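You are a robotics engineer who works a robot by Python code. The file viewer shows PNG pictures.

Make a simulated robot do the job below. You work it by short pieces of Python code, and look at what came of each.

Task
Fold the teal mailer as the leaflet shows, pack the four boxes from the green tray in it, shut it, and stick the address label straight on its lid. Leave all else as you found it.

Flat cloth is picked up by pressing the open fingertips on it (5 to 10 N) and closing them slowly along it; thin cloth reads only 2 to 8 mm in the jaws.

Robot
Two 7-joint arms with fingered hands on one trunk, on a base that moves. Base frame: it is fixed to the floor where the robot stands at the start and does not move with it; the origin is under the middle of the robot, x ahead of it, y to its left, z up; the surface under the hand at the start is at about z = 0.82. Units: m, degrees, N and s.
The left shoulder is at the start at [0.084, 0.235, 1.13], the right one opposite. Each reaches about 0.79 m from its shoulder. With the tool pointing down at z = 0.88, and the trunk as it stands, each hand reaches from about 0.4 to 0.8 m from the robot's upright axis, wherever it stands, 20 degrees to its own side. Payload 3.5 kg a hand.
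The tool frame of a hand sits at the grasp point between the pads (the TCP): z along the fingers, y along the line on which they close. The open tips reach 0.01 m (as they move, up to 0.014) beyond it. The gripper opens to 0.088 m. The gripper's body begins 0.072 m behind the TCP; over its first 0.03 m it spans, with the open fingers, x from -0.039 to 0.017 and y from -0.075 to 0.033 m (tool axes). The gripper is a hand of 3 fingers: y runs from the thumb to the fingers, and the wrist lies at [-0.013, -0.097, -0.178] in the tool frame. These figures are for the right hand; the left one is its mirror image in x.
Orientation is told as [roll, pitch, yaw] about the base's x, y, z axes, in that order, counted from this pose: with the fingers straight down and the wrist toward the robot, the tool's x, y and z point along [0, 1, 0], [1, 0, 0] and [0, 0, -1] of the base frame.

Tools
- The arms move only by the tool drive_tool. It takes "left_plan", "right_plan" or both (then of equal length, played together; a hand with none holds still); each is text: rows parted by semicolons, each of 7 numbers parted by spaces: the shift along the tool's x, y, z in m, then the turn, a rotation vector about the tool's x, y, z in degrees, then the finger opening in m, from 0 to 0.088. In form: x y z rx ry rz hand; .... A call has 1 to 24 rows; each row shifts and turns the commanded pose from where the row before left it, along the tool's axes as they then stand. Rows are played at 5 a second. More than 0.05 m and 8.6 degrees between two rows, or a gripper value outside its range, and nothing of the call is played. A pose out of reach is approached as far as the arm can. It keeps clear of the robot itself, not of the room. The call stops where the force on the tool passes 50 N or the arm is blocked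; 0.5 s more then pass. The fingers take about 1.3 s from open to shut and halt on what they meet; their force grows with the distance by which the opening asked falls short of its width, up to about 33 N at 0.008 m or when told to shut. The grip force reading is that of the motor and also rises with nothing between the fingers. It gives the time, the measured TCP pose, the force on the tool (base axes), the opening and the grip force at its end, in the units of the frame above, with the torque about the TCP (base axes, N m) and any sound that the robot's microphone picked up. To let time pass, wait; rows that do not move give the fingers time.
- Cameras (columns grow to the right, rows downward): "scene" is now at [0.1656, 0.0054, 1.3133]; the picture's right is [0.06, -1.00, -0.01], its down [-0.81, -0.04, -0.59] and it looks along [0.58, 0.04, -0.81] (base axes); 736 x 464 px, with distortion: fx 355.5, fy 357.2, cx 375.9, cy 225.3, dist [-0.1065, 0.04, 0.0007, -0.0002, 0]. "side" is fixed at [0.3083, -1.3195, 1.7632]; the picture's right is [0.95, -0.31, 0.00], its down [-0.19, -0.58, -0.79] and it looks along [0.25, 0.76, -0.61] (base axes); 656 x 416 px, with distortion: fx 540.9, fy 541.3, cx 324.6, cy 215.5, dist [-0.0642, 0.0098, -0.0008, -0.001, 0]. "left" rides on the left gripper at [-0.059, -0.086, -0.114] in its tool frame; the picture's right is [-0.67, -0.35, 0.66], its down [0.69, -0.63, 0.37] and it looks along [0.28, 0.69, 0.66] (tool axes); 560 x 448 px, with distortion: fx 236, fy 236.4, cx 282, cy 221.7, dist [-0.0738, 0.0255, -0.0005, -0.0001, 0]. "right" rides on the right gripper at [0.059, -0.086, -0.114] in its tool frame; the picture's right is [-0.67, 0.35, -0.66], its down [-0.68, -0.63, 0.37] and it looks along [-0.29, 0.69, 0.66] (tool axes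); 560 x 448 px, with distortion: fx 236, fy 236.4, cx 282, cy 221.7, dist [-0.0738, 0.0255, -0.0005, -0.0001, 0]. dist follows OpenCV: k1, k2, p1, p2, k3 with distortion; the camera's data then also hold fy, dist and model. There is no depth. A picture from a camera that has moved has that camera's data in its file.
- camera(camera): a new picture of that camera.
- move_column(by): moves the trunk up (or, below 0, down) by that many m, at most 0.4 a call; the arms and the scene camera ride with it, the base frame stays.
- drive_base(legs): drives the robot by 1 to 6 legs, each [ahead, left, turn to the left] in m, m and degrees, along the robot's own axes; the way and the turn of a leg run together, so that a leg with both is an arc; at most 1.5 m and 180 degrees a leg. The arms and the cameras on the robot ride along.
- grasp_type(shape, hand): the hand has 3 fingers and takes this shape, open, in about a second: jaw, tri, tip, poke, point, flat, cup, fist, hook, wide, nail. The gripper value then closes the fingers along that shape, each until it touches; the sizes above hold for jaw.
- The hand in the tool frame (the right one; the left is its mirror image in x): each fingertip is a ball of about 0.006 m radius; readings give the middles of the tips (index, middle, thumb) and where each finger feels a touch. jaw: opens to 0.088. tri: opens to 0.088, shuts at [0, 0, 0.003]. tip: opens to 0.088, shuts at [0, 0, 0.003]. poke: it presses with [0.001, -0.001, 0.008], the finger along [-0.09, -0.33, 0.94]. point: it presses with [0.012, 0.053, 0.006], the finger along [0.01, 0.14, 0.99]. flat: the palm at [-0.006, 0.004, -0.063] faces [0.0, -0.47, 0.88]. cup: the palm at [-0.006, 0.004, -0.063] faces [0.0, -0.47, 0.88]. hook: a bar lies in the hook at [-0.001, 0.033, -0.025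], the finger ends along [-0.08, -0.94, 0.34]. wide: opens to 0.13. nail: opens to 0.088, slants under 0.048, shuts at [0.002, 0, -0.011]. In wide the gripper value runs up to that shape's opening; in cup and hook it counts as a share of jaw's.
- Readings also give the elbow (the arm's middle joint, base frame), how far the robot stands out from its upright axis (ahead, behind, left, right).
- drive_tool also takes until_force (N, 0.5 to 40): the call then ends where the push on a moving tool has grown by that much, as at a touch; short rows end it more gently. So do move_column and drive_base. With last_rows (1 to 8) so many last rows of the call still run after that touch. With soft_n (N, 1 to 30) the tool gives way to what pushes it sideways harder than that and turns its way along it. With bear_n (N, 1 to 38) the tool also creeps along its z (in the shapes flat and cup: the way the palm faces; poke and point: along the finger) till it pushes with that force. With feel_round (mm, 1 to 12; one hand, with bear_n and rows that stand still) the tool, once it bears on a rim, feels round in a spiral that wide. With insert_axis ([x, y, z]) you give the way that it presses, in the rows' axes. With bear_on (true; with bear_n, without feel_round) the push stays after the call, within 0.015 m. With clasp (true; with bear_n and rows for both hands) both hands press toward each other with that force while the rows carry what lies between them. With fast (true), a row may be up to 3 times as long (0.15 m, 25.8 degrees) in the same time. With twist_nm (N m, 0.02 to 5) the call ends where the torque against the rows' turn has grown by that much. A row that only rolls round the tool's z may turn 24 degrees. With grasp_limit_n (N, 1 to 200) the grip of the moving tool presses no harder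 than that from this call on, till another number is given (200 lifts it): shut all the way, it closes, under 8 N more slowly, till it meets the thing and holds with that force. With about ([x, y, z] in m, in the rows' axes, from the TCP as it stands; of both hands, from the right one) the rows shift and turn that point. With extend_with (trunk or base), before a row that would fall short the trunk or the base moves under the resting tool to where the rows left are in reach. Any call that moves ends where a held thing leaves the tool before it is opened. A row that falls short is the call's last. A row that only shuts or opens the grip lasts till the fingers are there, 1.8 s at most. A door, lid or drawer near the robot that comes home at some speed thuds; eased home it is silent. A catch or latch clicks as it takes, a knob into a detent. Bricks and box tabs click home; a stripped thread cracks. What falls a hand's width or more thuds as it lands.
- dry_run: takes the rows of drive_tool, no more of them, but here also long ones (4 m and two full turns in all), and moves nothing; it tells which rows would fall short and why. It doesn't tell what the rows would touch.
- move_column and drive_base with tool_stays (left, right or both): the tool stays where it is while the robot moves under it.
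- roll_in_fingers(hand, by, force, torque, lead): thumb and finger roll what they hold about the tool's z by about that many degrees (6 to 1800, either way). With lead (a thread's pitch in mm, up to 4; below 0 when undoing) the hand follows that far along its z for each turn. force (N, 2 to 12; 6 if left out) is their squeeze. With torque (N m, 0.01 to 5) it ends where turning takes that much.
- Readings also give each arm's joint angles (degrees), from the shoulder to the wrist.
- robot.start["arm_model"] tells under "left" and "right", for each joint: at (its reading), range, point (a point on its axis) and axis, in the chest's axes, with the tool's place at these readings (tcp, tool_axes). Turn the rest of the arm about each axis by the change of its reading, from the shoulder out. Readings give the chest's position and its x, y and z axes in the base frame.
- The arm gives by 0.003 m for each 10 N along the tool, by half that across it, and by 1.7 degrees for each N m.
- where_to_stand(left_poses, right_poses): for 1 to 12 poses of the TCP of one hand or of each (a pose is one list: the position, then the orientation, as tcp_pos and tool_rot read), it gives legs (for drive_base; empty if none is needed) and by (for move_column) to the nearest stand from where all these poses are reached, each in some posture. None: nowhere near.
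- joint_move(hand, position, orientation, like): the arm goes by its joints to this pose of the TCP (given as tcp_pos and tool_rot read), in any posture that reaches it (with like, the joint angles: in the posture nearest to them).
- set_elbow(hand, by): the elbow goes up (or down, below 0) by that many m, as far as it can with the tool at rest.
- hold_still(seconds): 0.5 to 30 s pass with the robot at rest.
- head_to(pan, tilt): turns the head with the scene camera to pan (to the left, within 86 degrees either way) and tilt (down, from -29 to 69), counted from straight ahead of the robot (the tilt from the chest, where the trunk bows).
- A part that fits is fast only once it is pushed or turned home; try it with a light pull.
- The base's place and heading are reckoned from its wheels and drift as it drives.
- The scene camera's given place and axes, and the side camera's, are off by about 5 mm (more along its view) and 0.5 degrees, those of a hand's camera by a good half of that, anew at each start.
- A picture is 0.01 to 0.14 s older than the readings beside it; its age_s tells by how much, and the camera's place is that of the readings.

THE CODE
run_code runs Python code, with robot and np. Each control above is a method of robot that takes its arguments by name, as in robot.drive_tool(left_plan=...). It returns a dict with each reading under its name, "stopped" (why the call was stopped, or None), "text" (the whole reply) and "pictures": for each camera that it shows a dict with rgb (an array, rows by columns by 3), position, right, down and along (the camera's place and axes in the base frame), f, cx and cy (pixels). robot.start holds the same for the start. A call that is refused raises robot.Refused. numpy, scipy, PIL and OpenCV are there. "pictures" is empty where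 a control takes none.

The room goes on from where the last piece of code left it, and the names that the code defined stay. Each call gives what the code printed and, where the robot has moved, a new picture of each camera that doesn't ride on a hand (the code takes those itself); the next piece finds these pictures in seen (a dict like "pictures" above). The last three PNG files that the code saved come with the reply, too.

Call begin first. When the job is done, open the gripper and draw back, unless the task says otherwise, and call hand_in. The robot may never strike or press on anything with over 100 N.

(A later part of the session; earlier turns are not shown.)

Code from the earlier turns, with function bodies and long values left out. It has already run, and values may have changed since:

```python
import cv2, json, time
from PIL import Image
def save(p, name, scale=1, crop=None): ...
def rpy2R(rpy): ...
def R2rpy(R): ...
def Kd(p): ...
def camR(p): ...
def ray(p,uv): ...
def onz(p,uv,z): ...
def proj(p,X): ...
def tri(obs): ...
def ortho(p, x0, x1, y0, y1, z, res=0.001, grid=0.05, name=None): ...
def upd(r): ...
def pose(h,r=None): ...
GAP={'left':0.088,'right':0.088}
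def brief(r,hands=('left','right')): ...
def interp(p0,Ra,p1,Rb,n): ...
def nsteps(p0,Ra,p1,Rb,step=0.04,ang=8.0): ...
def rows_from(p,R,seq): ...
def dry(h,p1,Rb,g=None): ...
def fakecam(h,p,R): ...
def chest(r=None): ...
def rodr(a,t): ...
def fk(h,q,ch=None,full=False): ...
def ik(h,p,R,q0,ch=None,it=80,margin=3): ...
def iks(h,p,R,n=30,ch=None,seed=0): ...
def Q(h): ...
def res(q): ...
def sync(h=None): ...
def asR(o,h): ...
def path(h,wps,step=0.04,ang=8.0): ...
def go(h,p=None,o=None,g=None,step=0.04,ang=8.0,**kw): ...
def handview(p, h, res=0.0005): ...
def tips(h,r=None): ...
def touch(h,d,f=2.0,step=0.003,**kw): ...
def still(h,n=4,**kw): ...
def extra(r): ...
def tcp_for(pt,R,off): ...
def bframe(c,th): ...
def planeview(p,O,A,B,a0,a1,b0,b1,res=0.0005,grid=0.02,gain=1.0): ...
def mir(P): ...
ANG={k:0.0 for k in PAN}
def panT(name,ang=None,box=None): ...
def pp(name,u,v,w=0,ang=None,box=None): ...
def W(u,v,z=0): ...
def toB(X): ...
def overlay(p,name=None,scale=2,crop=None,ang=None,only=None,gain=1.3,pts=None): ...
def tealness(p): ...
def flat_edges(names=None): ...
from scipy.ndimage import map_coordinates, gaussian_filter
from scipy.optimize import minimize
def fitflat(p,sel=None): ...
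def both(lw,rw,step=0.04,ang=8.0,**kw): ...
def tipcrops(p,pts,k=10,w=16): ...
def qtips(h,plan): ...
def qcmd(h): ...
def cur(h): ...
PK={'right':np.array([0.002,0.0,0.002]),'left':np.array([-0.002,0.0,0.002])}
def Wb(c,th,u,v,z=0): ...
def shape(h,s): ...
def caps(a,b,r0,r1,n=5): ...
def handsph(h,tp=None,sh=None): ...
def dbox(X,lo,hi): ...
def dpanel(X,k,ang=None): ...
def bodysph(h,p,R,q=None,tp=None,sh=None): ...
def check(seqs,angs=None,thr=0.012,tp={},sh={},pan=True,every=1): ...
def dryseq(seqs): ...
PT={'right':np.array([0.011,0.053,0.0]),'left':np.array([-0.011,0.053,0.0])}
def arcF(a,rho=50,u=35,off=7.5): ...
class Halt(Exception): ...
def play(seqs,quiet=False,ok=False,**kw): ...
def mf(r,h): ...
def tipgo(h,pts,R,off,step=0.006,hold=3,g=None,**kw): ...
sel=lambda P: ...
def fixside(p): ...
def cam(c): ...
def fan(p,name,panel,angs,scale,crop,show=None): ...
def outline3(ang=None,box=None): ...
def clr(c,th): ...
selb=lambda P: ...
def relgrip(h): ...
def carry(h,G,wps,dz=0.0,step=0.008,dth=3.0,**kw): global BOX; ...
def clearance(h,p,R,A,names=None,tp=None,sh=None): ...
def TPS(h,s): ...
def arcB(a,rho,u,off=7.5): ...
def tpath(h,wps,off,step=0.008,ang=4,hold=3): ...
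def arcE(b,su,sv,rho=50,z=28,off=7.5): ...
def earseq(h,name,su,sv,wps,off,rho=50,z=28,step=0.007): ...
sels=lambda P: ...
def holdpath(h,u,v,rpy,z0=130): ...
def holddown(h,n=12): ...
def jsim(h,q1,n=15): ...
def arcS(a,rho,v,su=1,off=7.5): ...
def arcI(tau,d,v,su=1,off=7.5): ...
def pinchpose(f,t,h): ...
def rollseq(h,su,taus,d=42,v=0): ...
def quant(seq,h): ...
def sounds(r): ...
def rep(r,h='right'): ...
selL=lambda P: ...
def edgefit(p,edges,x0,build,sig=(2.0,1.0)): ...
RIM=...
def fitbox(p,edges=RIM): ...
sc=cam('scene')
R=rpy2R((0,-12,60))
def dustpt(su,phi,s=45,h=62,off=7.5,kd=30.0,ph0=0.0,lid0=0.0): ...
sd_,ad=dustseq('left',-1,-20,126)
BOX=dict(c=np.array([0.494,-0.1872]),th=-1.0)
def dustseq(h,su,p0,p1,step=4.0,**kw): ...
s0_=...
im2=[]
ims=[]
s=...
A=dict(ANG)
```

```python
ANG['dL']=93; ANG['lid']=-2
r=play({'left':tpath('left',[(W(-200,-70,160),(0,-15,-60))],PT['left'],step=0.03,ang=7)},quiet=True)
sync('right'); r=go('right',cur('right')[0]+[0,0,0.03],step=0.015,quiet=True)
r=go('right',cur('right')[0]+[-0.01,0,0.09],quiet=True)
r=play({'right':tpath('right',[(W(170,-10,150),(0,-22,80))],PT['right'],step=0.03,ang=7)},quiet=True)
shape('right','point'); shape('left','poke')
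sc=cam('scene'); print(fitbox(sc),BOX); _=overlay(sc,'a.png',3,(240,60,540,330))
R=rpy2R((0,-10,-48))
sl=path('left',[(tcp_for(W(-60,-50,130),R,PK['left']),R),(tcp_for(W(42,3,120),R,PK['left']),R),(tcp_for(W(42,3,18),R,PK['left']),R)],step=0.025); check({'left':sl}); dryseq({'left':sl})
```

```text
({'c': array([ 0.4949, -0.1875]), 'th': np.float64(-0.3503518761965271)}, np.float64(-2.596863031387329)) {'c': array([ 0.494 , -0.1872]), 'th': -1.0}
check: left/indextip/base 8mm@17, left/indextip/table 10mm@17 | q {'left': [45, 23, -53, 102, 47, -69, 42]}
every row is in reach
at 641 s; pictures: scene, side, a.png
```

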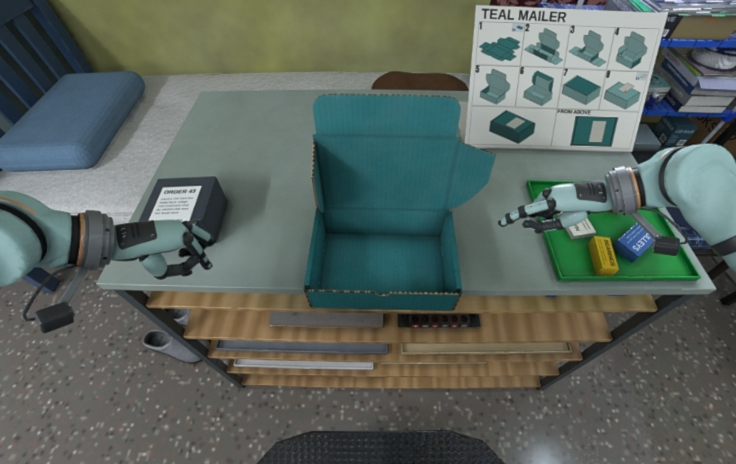

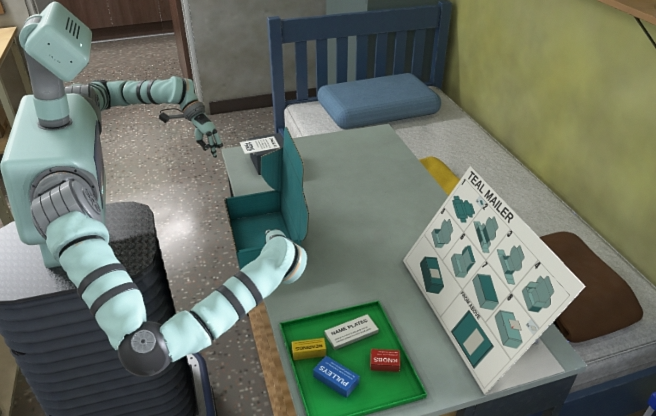

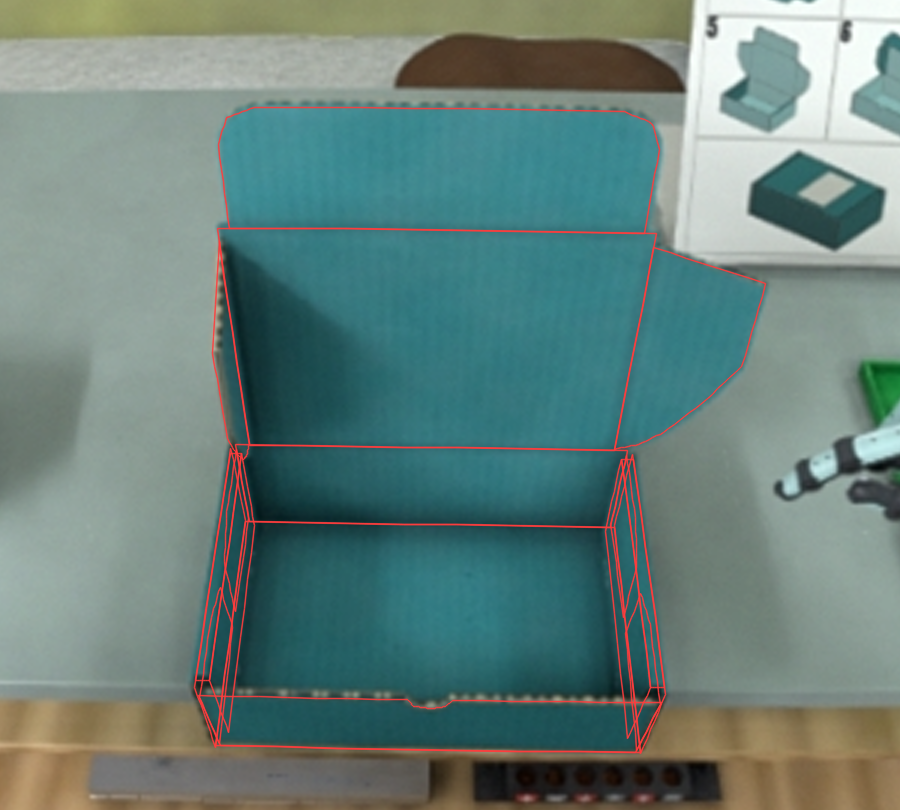

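```python
BOX=dict(c=np.array([0.4947,-0.1874]),th=-0.5); ANG['dL']=94.5
r=play({'left':sl},quiet=True); holddown('left',16)
s0_=tpath('right',[(W(215,60,150),(0,-25,88)),(W(205,105,140),(0,-28,90)),(dustpt(1,-15,lid0=-2)[0],(0,-28,92))],PT['right'],step=0.02,ang=7,hold=0)
sd_,ad=dustseq('right',1,-15,122,kd=27,lid0=-2)
check({'right':s0_+sd_},[ANG]*len(s0_)+ad); dryseq({'right':s0_+sd_})
r=play({'right':s0_},quiet=True)
ims=[]
for a,b in ((-15,50),(50,95),(95,123)):
    sq,an=dustseq('right',1,a,b,step=3,kd=27,lid0=-2); r=play({'right':sq+[sq[-1]]*4},quiet=True); print(b,mf(r,'right'),mf(r,'left'),toB(tips('right')[0]),r.get('right_touch'))
    ims.append(overlay(cam('scene'),None,3,(370,60,520,330),an[-1],['lid','dL','dR','tuck','F']))
    assert np.linalg.norm(mf(r,'right'))<7 and r.get('right_touch')
s=tpath('right',[(W(110,47,138),(0,-28,82)),(W(140,40,138),(0,-28,85)),(W(175,30,140),(0,-28,85))],PT['right'],step=0.006,hold=3); r=play({'right':s},quiet=True)
A=dict(ANG); A['dR']=92
ims.append(overlay(cam('scene'),None,3,(370,60,520,330),A,['lid','dL','dR','tuck','F']))
Image.fromarray(np.hstack(ims)).save('a.png')
```

```text
t=647.7 stopped=stopped in row 5 (left hand): the force on the tool changed by as much as was asked; the commanded pose now lies on the row's line, as far along as the tool got
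 L p=[0.4978, -0.2271, 0.8317] rot=[0.3, -9.4, -47.8] F=[0.3, 0.6, -0.1] T=[-0.03, 0.0, 0.03] gap=0.0000 gf=0.2
  >> left joints allow a turn about the tool's z of: [260.0, -60.0]
  >> stopped in row 5 (left hand): the force on the tool changed by as much as was asked; the commanded pose now lies on the row's line, as far along as the tool got
hold left [ 0.74 -0.55 14.74] [41.3115  1.7591  8.0333] [[-0.0037, 0.0037, 0.0087], None, None]
check: right/indextip/dR -2mm@14, right/index/dR -2mm@14, right/thumbtip/dR 12mm@14 | q {'right': [41, 46, -25, 87, 130, -74, -41]}
every row is in reach
50 [ 2.57 -1.93  0.2 ] [-5.2   3.5  17.07] [142.799   37.8411 127.5668] [[0.0146, 0.0563, 0.0055], None, None]
95 [-0.87 -2.71 -0.68] [-3.93  3.33 16.84] [112.0828  41.121  139.3694] [[0.0086, 0.0583, 0.0047], None, None]
123 [-1.17 -3.4  -0.02] [-3.04  3.65 16.85] [ 89.4099  59.5305 145.1995] [[0.0089, 0.059, 0.0038], None, None]
at 671 s; pictures: scene, side, a.png
```

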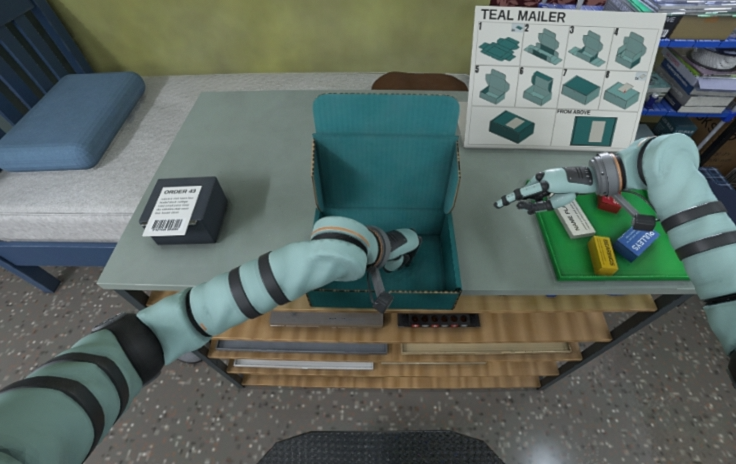

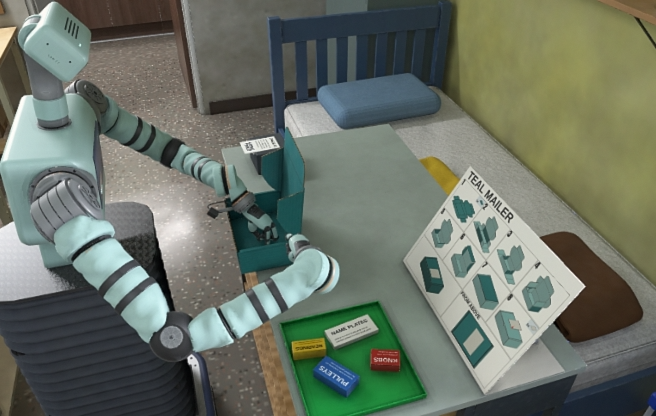

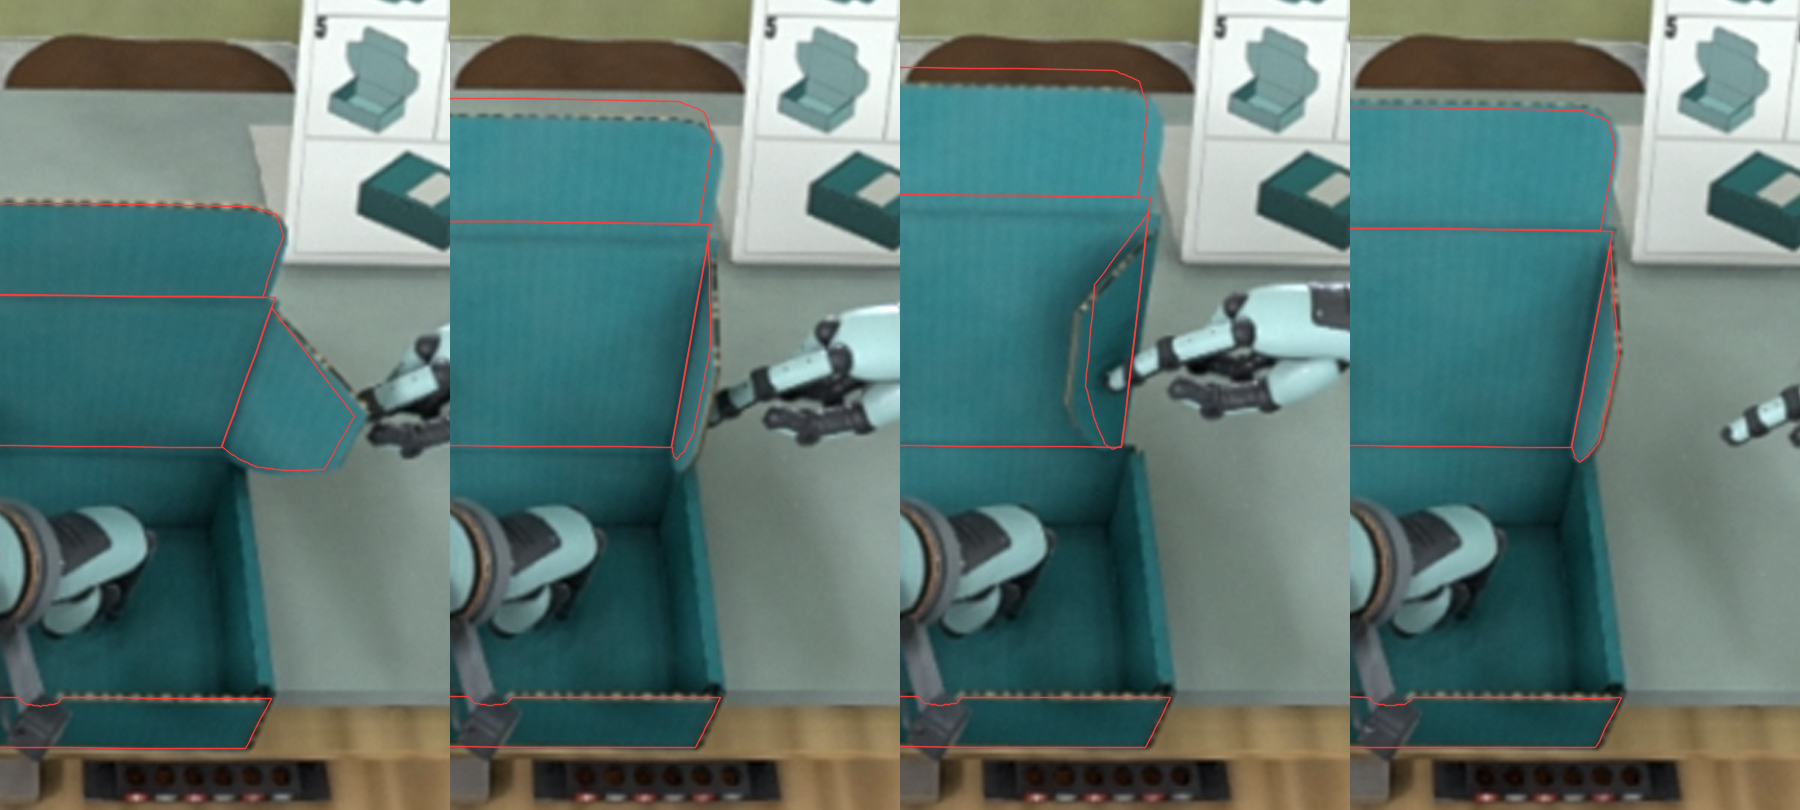

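```python
ANG['dR']=92.5
sync('left'); r=go('left',cur('left')[0]+[0,0,0.03],step=0.015,quiet=True)
r=go('left',cur('left')[0]+[-0.01,0,0.08],quiet=True)
RL=rpy2R((0,-15,-55)); RR=rpy2R((0,-15,55))
r=go('left',tcp_for(W(-90,-115,125),RL,PK['left']),RL,quiet=True)
r=play({'right':tpath('right',[(W(170,-60,140),(0,-20,65))],PT['right'],step=0.03,ang=7)},quiet=True)
shape('left','point')
sl=path('left',[(tcp_for(W(-90,-105,110),RL,PT['left']),RL),(tcp_for(W(-90,-100,20),RL,PT['left']),RL)],step=0.025)
sr=path('right',[(tcp_for(W(90,-105,110),RR,PT['right']),RR),(tcp_for(W(90,-100,20),RR,PT['right']),RR)],step=0.025)
check({'left':sl,'right':sr}); dryseq({'left':sl,'right':sr})
```

```text
check: clear | q {'left': [-7, -10, 5, 130, 74, -111, -21], 'right': [-7, 21, -7, 131, 75, -83, -12]}
left hand would fall short: row 1, 2, 3 (row 1: the arm would meet the robot's body; short by 0.018 m and 0.0 degrees; another posture of the arm reaches the last pose; with extend_with the robot looks for a place from which the rows are in reach)
at 679 s; pictures: scene, side
```

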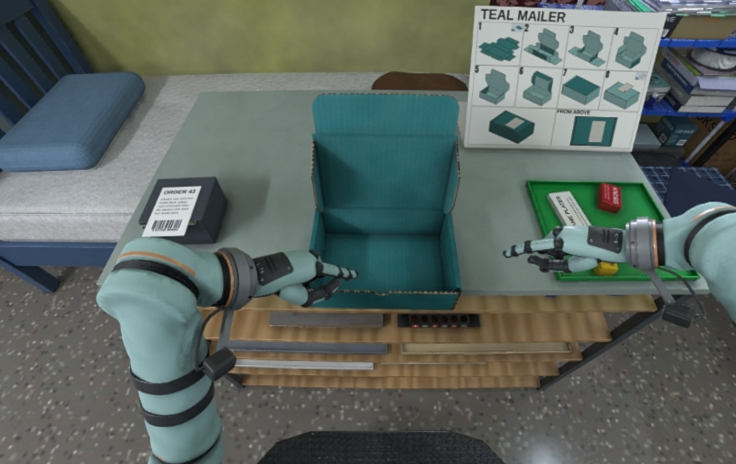

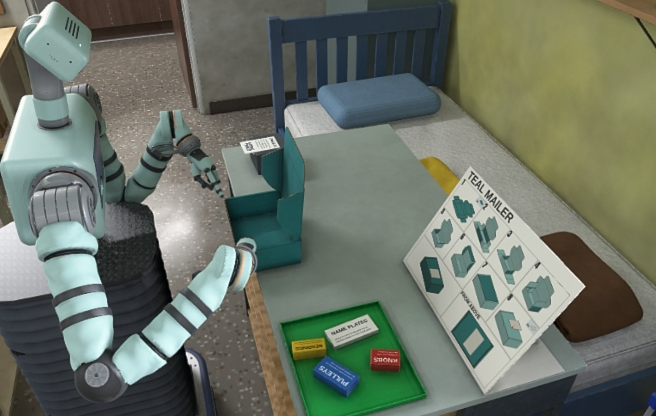

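```python
r=upd(robot.drive_base(legs=[[-0.07,0,0]])); sync(); print(r['robot x, y, heading'])
r=upd(robot.set_elbow(hand='left',by=0.10)); sync(); print(Q('left'),r['left_elbow'])
sc=cam('scene'); BOX,f=fitbox(sc); print(BOX,f)
sl=path('left',[(tcp_for(W(-90,-125,100),RL,PT['left']),RL),(tcp_for(W(-90,-100,20),RL,PT['left']),RL)],step=0.025)
sr=path('right',[(tcp_for(W(90,-115,120),RR,PT['right']),RR),(tcp_for(W(90,-100,20),RR,PT['right']),RR)],step=0.025)
check({'left':sl,'right':sr}); dryseq({'left':sl,'right':sr})
r=play({'left':sl,'right':sr},quiet=True)
c1=np.array([0.548,-0.1875])
sl=path('left',[(tcp_for(Wb(c1,0,-90,-85,20),RL,PT['left']),RL)],step=0.005); sr=path('right',[(tcp_for(Wb(c1,0,90,-85,20),RR,PT['right']),RR)],step=0.005)
r=play({'left':sl+[sl[-1]]*2,'right':sr})
BOX=dict(c=c1,th=0.0)
r=both([(cur('left')[0]+[-0.04,0.01,0.01],None),((0.36,0.10,1.0),(0,-10,-50))],[(cur('right')[0]+[-0.04,-0.01,0.01],None),((0.38,-0.42,1.02),(0,-10,60))],quiet=True)
sc=cam('scene'); BOX,f=fitbox(sc); print(BOX,f); _=overlay(sc,'a.png',3,(240,30,540,300))
```

```text
[-0.0334, -0.1764, 0.1]
[  12.2   10.   -10.   143.9   80.2 -118.8   25.7] [0.0749, 0.1068, 0.8768]
{'c': array([ 0.4941, -0.1889]), 'th': np.float64(-0.6393355318081695)} -2.752871036529541
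check: clear | q {'left': [6, 4, 1, 118, 73, -98, -15], 'right': [9, 39, -19, 119, 75, -64, -6]}
every row is in reach
t=688.2 stopped=None
 L p=[0.4431, -0.0478, 0.8254] rot=[-0.2, -14.9, -55.2] F=[0.8, -0.2, 0.5] T=[0.02, 0.01, -0.03] gap=0.0000 gf=0.0
 R p=[0.4446, -0.3251, 0.8261] rot=[0.2, -15.1, 55.0] F=[-0.2, -0.5, 0.4] T=[0.0, -0.01, 0.0] gap=0.0001 gf=0.1
  >> left_mean force: [-0.55, 0.14, 0.0]
  >> right_mean force: [0.17, -0.13, -0.28]
  >> left joints allow a turn about the tool's z of: [230.0, -50.0]
  >> right joints allow a turn about the tool's z of: [90.0, -230.0]
{'c': array([ 0.5481, -0.185 ]), 'th': np.float64(0.19154391978612234)} -2.4392340183258057
at 690 s; pictures: scene, side, a.png
```

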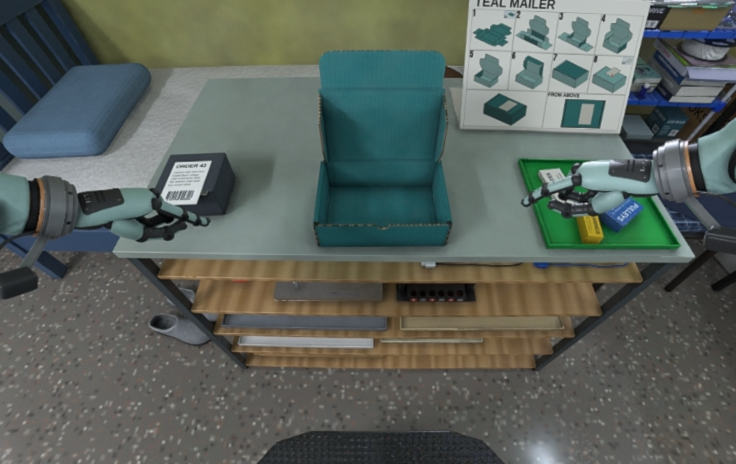

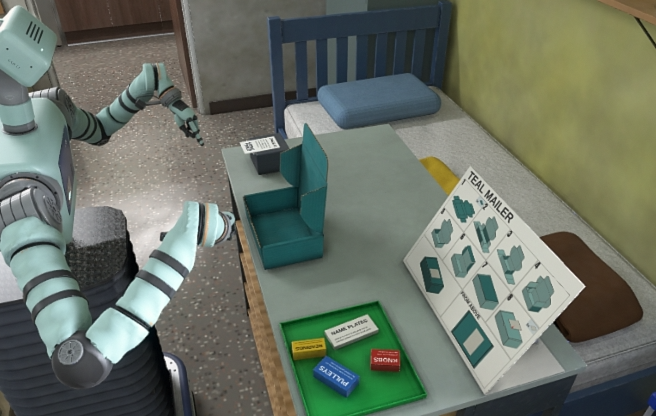

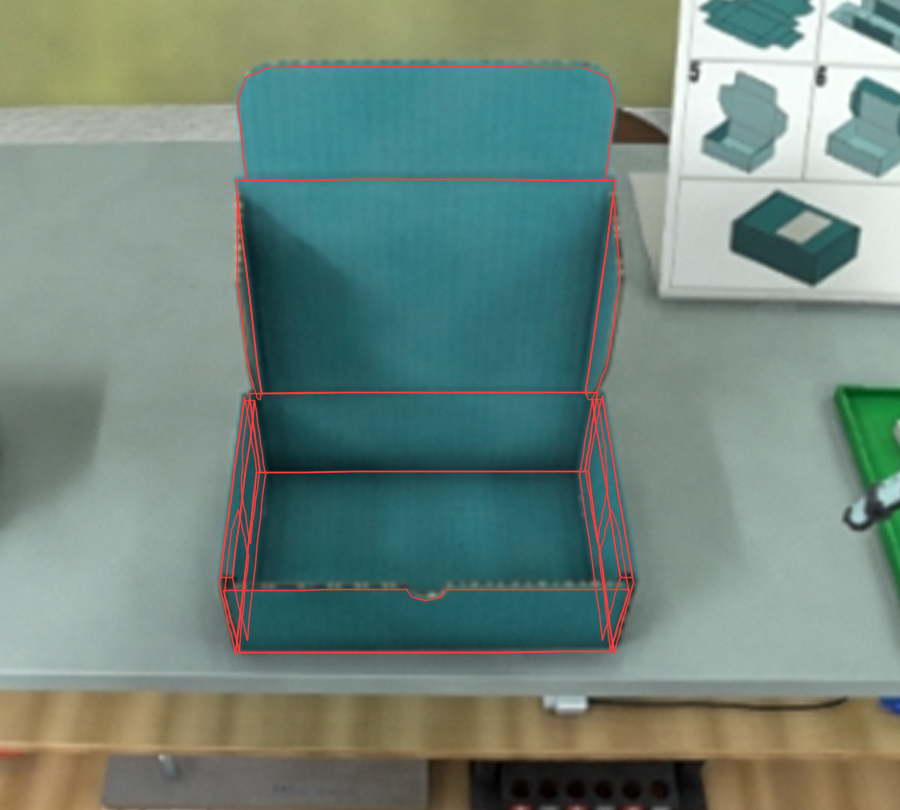

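```python
r=both([((0.33,0.30,1.03),(0,-10,-25))],[((0.40,-0.45,1.08),(0,0,50))],quiet=True)
shape('right','jaw')
r=upd(robot.drive_base(legs=[[0.11,-0.15,0]])); sync(); print(r['robot x, y, heading'])
r=go('right',(0.50,-0.40,1.03),(0,0,20),quiet=True)
upd(robot.head_to(pan=-8,tilt=48))
r=go('right',(0.60,-0.80,1.0),(0,0,70),quiet=True) if False else None
cr1=cam('right'); save(cr1,'a.png',2)
sc=cam('scene'); BOX,f=fitbox(sc); print(BOX,f)
```

```text
[0.0807, -0.325, 0.0]
{'c': array([ 0.5481, -0.1867]), 'th': np.float64(0.2960578933236101)} -2.5643889904022217
at 699 s; pictures: scene, side, a.png
```

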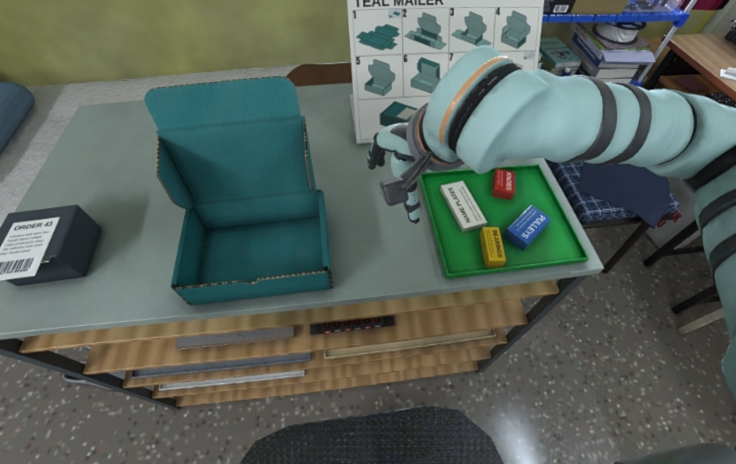

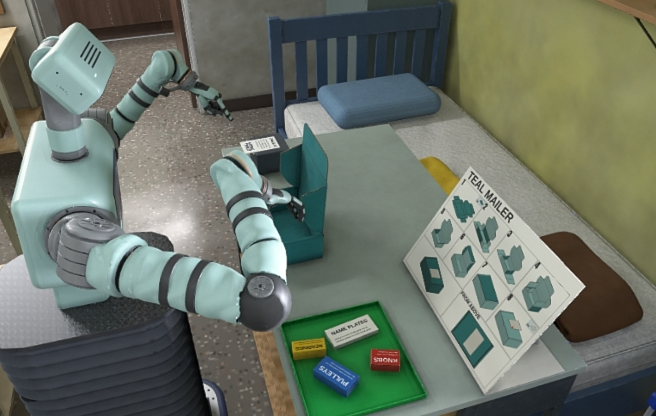

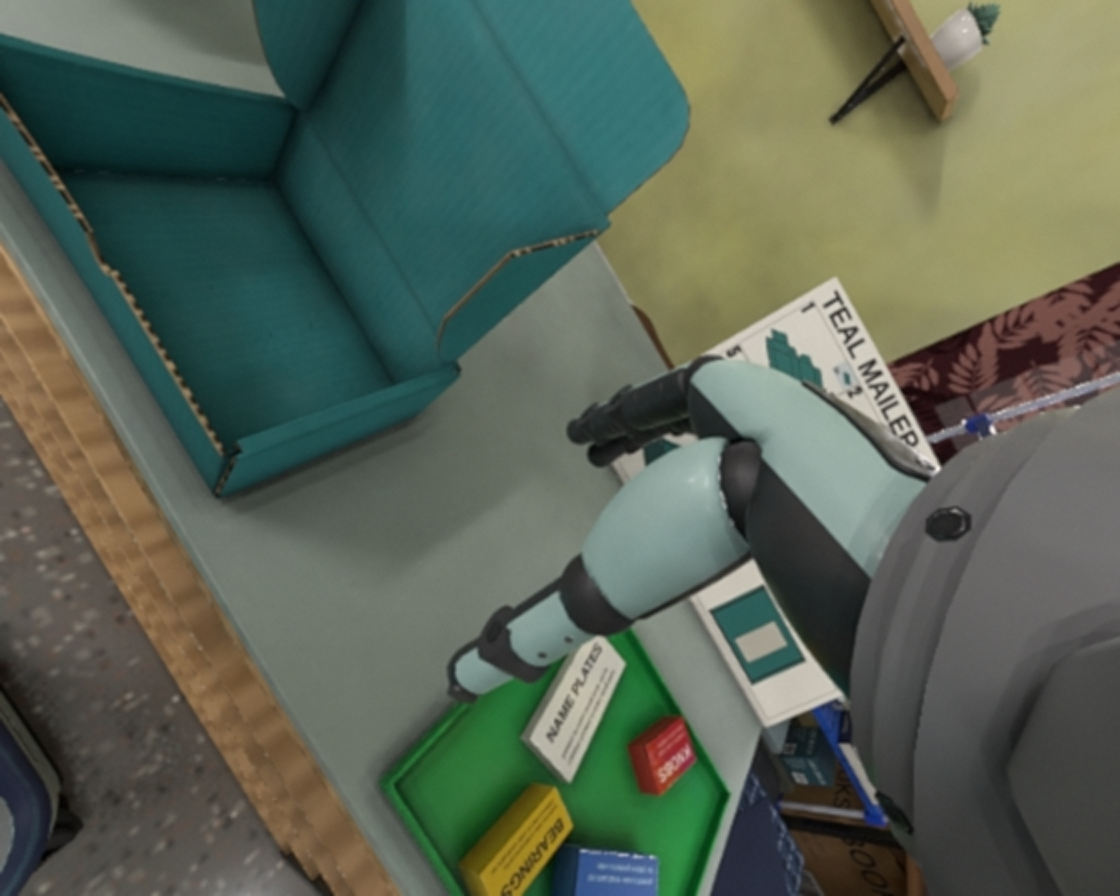

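```python
sc_t=sc
s=path('right',[((0.58,-0.74,1.0),(0,10,60))]); check({'right':s}); r=play({'right':s},quiet=True); r=still('right',3)
cr2=cam('right'); save(cr2,'a.png',2)
Image.fromarray(np.hstack([ortho(cr2,0.45,0.72,-0.77,-0.50,0.85,res=0.0003),ortho(sc_t,0.45,0.72,-0.77,-0.50,0.85,res=0.0003)])).save('b.png')
print(cr2['position'],sc_t['position'])
```

```text
check: clear | q {'right': [47, 76, -25, 81, 132, -100, -17]}
[ 0.4964 -0.7664  1.1271] [ 0.2118 -0.3343  1.3645]
at 703 s; pictures: scene, side, a.png, b.png
```

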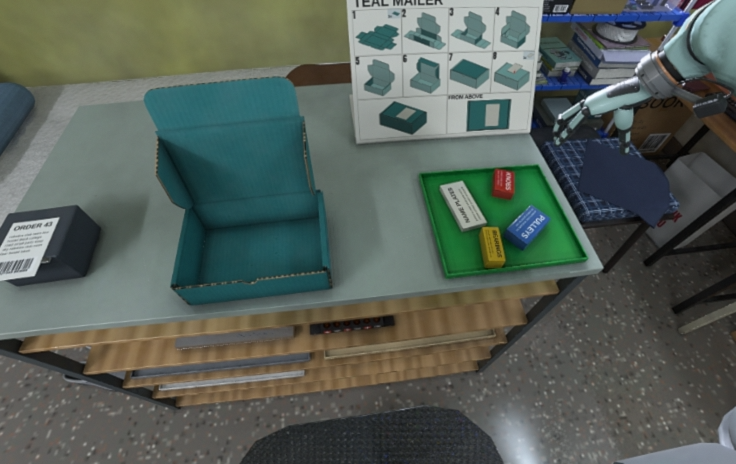

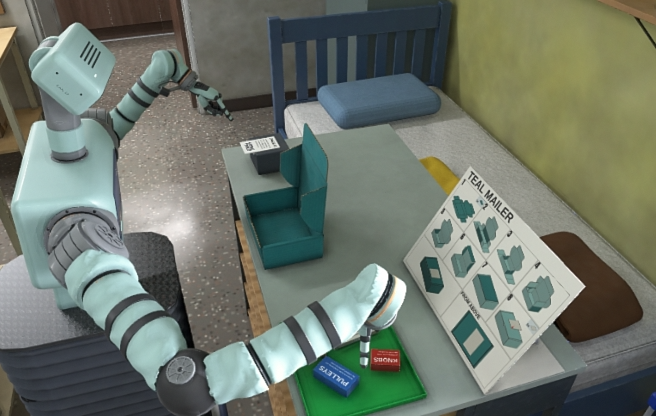

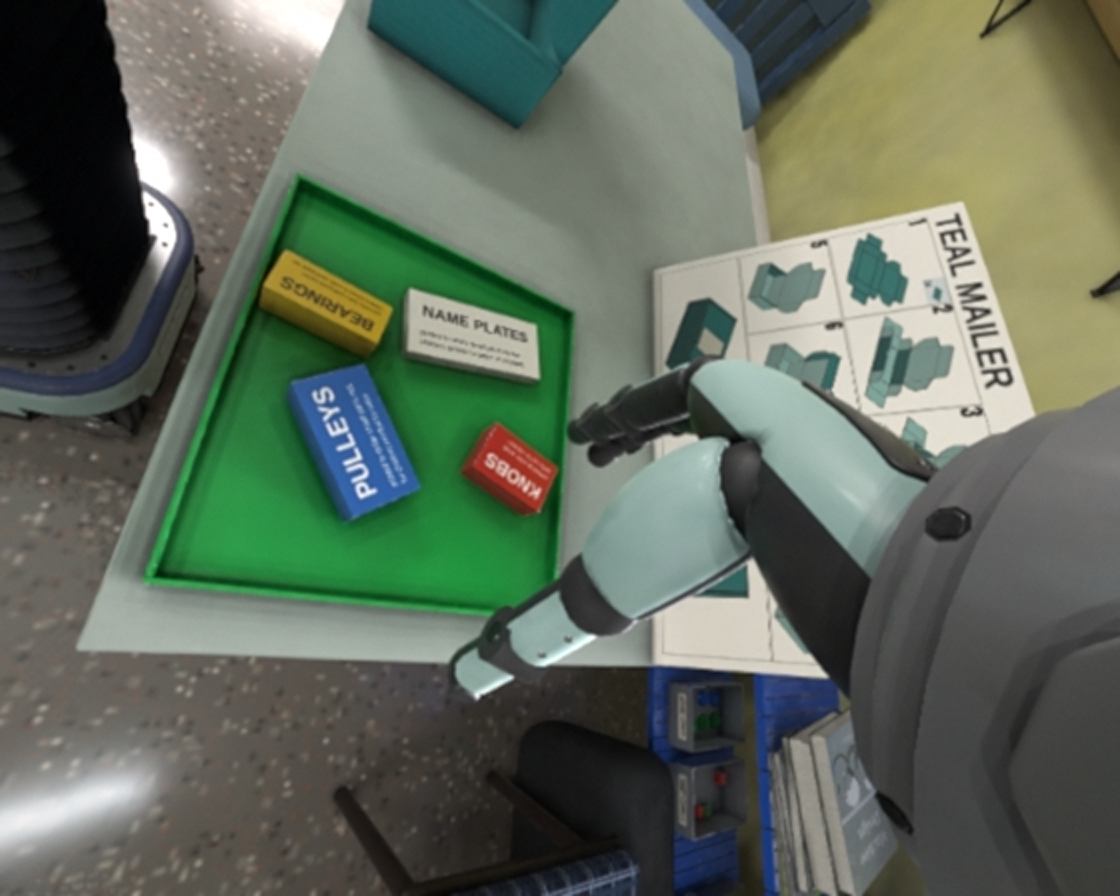

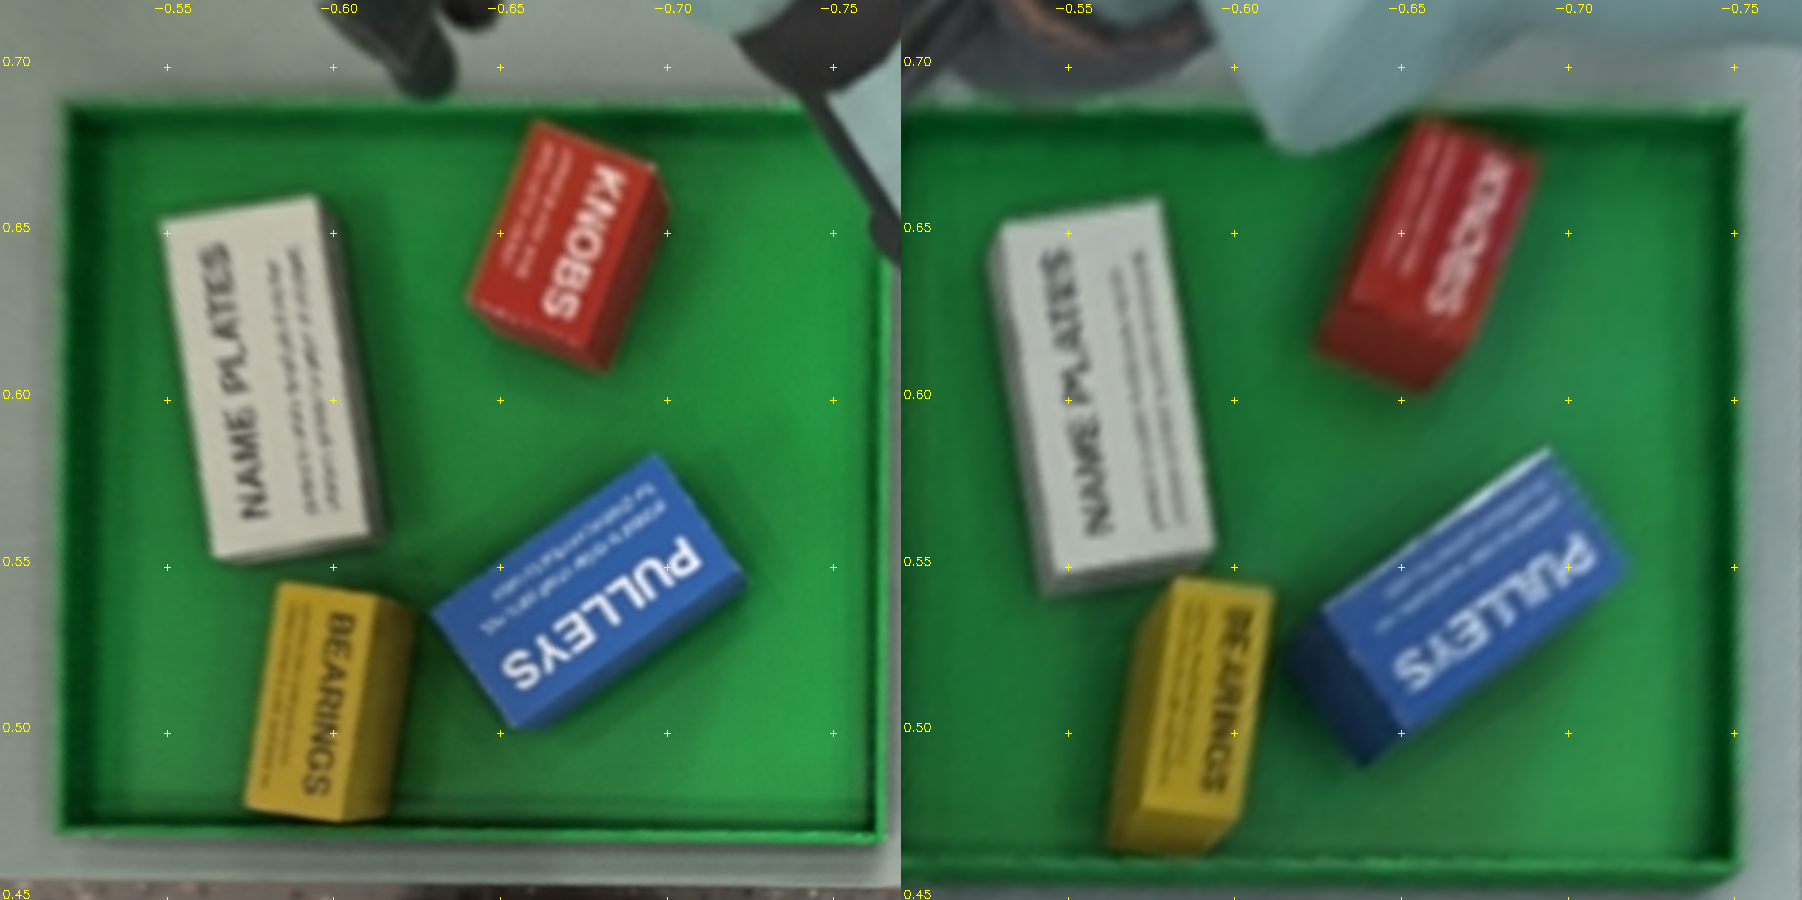

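```python
def o2w(c,r_): return np.array([0.72-0.0003*r_,-0.5-0.0003*c,0.85])
obs={'white':([(160,220),(315,195),(370,533),(215,558)],[(101,224),(260,199),(314,548),(157,575)]),
'red':([(535,120),(655,165),(592,345),(468,298)],[(520,113),(640,155),(575,345),(452,303)]),
'blue':([(655,455),(735,568),(512,727),(432,610)],[(648,448),(730,565),(505,727),(422,608)]),
'yellow':([(280,582),(378,594),(342,820),(245,806)],[(275,577),(374,590),(338,820),(240,806)])}
IT={}
for k,(a,b) in obs.items():
    X=np.array([tri([(cr2,proj(cr2,o2w(*p))),(sc_t,proj(sc_t,o2w(*q)))])[0] for p,q in zip(a,b)])
    d=(X[0]+X[1]-X[2]-X[3])/2; w=np.linalg.norm((X[1]+X[2]-X[0]-X[3])/2)
    IT[k]=dict(c=X.mean(0),yaw=np.degrees(np.arctan2(d[1],d[0])),L=np.linalg.norm(d),w=w); print(k,IT[k],X[:,2])
```

```text
white {'c': array([ 0.614 , -0.569 ,  0.8353]), 'yaw': np.float64(9.195463732607582), 'L': np.float64(0.10855111086366045), 'w': np.float64(0.04950969182064838)} [0.8355 0.8354 0.8349 0.8353]
red {'c': array([ 0.6539, -0.6668,  0.8455]), 'yaw': np.float64(-19.385853388613285), 'L': np.float64(0.058981378863697934), 'w': np.float64(0.03920191994437592)} [0.8458 0.8456 0.8451 0.8454]
blue {'c': array([ 0.544 , -0.6741,  0.8484]), 'yaw': np.float64(-54.770722398594145), 'L': np.float64(0.08252508007273364), 'w': np.float64(0.04294146770540406)} [0.8486 0.8489 0.8484 0.8478]
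yellow {'c': array([ 0.5104, -0.5925,  0.8492]), 'yaw': np.float64(-8.806467152486704), 'L': np.float64(0.06899161188950008), 'w': np.float64(0.029782684228128027)} [0.8493 0.8494 0.8492 0.849 ]
at 703 s; pictures: none, as the robot has not moved
```

```python
def hover(k,dz=0.035,extra=0.018):
    it=IT[k]; yaw=it['yaw']+90; c=it['c']; g=it['w']+extra
    s=path('right',[((c[0],c[1],0.93),(0,-1,yaw),g),((c[0],c[1],c[2]+dz),None,g)],step=0.03); s+=[s[-1]]*3
    check({'right':s},pan=False,every=2); r=play({'right':s},quiet=True)
    p=cam('right'); t=np.radians(it['yaw']); a=np.array([np.cos(t),np.sin(t),0]); b=np.array([-np.sin(t),np.cos(t),0])
    pts=[c+i*a*it['L']/2+j*b*it['w']/2 for i in (1,-1) for j in (1,-1)]+[np.r_[x[:2],c[2]] for x in tips('right')]
    overlay(p,'a.png',3,(100,100,420,420),only=[],gain=1.0,pts=pts); print(r['right_tcp_pos'],r['right_tool_rot'],r['right_finger_gap'])
hover('white')
```

```text
check: right/middletip/tray 5mm@8, right/thumbtip/tray 5mm@8, right/indextip/tray 6mm@8 | q {'right': [52, 44, -30, 64, 129, -108, -47]}
[0.6126, -0.5704, 0.8701] [0.2, -0.7, 99.0] 0.0666
at 705 s; pictures: scene, side, a.png
```

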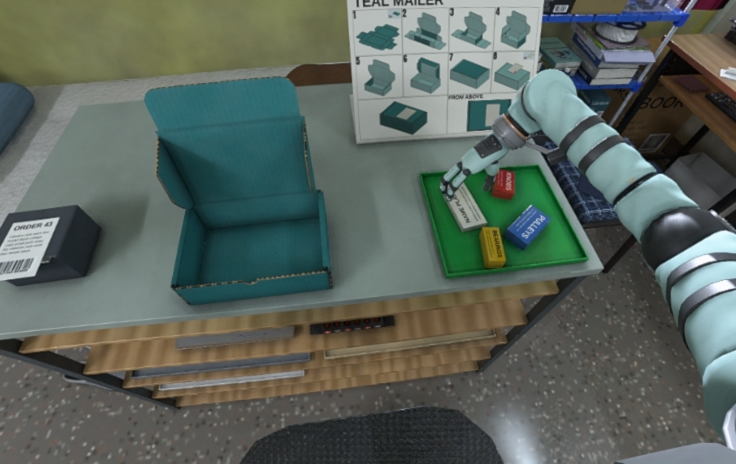

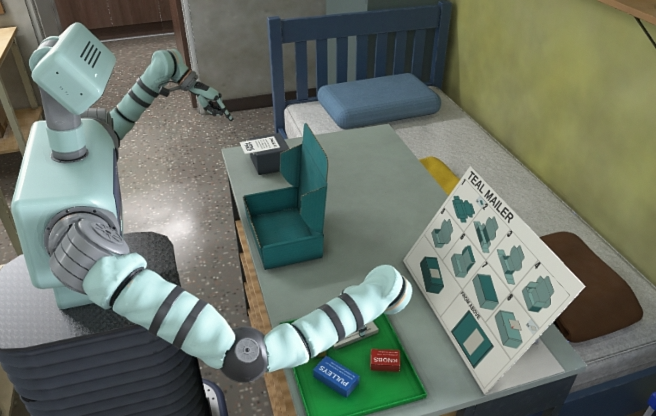

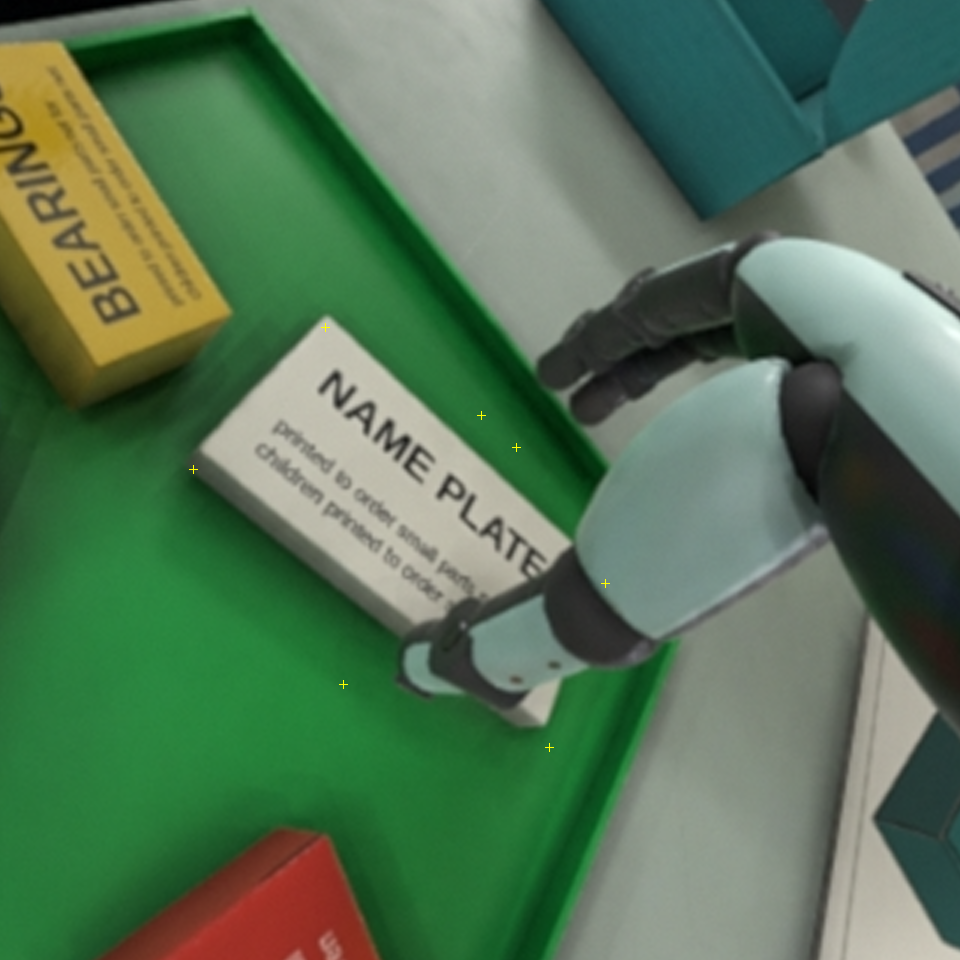

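```python
import inspect
print(IT)
print(cur('right'), GAP)
pr = cam('right'); sc = cam('scene')
save(pr['rgb'],'r.png'); save(sc['rgb'],'s.png')
```

```text
{'white': {'c': array([ 0.614 , -0.569 ,  0.8353]), 'yaw': np.float64(9.195463732607582), 'L': np.float64(0.10855111086366045), 'w': np.float64(0.04950969182064838)}, 'red': {'c': array([ 0.6539, -0.6668,  0.8455]), 'yaw': np.float64(-19.385853388613285), 'L': np.float64(0.058981378863697934), 'w': np.float64(0.03920191994437592)}, 'blue': {'c': array([ 0.544 , -0.6741,  0.8484]), 'yaw': np.float64(-54.770722398594145), 'L': np.float64(0.08252508007273364), 'w': np.float64(0.04294146770540406)}, 'yellow': {'c': array([ 0.5104, -0.5925,  0.8492]), 'yaw': np.float64(-8.806467152486704), 'L': np.float64(0.06899161188950008), 'w': np.float64(0.029782684228128027)}}
(array([ 0.614 , -0.569 ,  0.8703]), array([[-0.9871, -0.1598, -0.0028],
       [-0.1598,  0.987 ,  0.0172],
       [-0.    ,  0.0175, -0.9998]])) {'left': 0.088, 'right': np.float64(0.06750969182064838)}
at 705 s; pictures: r.png, s.png
```

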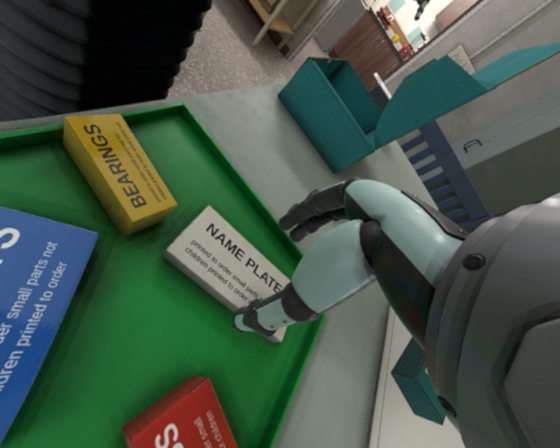

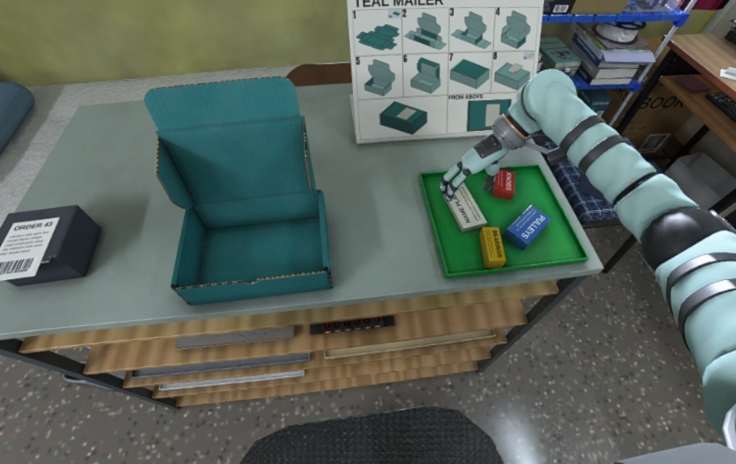

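```python
r0=still('right',3); print(mf(r0,'right'))
p,R=cur('right')
go('right',p=[0.6137,-0.567,0.845],step=0.015)
r=touch('right',[0,0,-0.018],f=2.0,step=0.003)
print(r['stopped'], pose('right')[0])
print(r['text'][:900])
```

```text
[ 0.11 -0.01 -0.26]
t=706.8 stopped=None
 R p=[0.6126, -0.566, 0.8457] rot=[0.2, -0.7, 99.0] F=[0.5, -0.9, -0.1] T=[0.04, -0.04, -0.01] gap=0.0666 gf=0.1
  >> right joints allow a turn about the tool's z of: [230.0, -180.0]
t=708.5 stopped=stopped in row 6 (right hand): the force on the tool changed by as much as was asked; the commanded pose now lies on the row's line, as far along as the tool got
 R p=[0.6122, -0.5657, 0.8339] rot=[0.2, -0.7, 99.0] F=[0.3, -0.3, 1.5] T=[-0.01, 0.0, 0.04] gap=0.0665 gf=0.1
  >> right_touch: [-, [-0.0062, 0.0397, 0.0103], [0.0028, -0.0437, 0.0091]]
  >> right joints allow a turn about the tool's z of: [230.0, -170.0]
  >> stopped in row 6 (right hand): the force on the tool changed by as much as was asked; the commanded pose now lies on the row's line, as far along as the tool got
stopped in row 6 (right hand): the force on the tool changed by as much as was asked; the commanded pose now lies on the row's line, as far along as the tool got [ 0.6122 -0.5657  0.8339]
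time: 708.5
left_tcp_pos: [0.4401, 0.1512, 1.0312]
left_tool_rot: [0.1, -9.9, -24.8]
left_ft_force: [0.5, 0.0, 0.0]
left_wrist_torque: [0.0, 0.0, -0.01]
left_finger_gap: 0.0
left_finger_force: 0.1
left_shape: point
left_fingertips: [[-0.0108, 0.0495, 0.0017], [0.0084, -0.006, -0.0479], [-0.0136, 0.0259, -0.0223]]
left_joint angles: [-2.9, 54.3, 47.1, 115.2, 120.3, -108.7, 13.8]
left_elbow: [0.1119, 0.1721, 1.0085]
right_tcp_pos: [0.6122, -0.5657, 0.8339]
right_tool_rot: [0.2, -0.7, 99.0]
right_ft_force: [0.3, -0.3, 1.5]
right_wrist_torque: [-0.01, 0.0, 0.04]
right_finger_gap: 0.0665
right_finger_force: 0.1
right_shape: jaw
right_fingertips: [[0.0048, 0.0401, 0.0036], [-0.0099, 0.0399, 0.0027], [-0.0001, -0.0402, 0.0022]]
right_touch: [-, [-0.0062, 0.0397, 0.0103], [0.0028, -0.0437, 0.0091]]
right_joint angles: [50.0, 42.0, -30.7, 62.5, 125.0, -104.4, -51.6]
right_elbow: [0.3578, -0.7146,
at 708 s; pictures: scene, side
```

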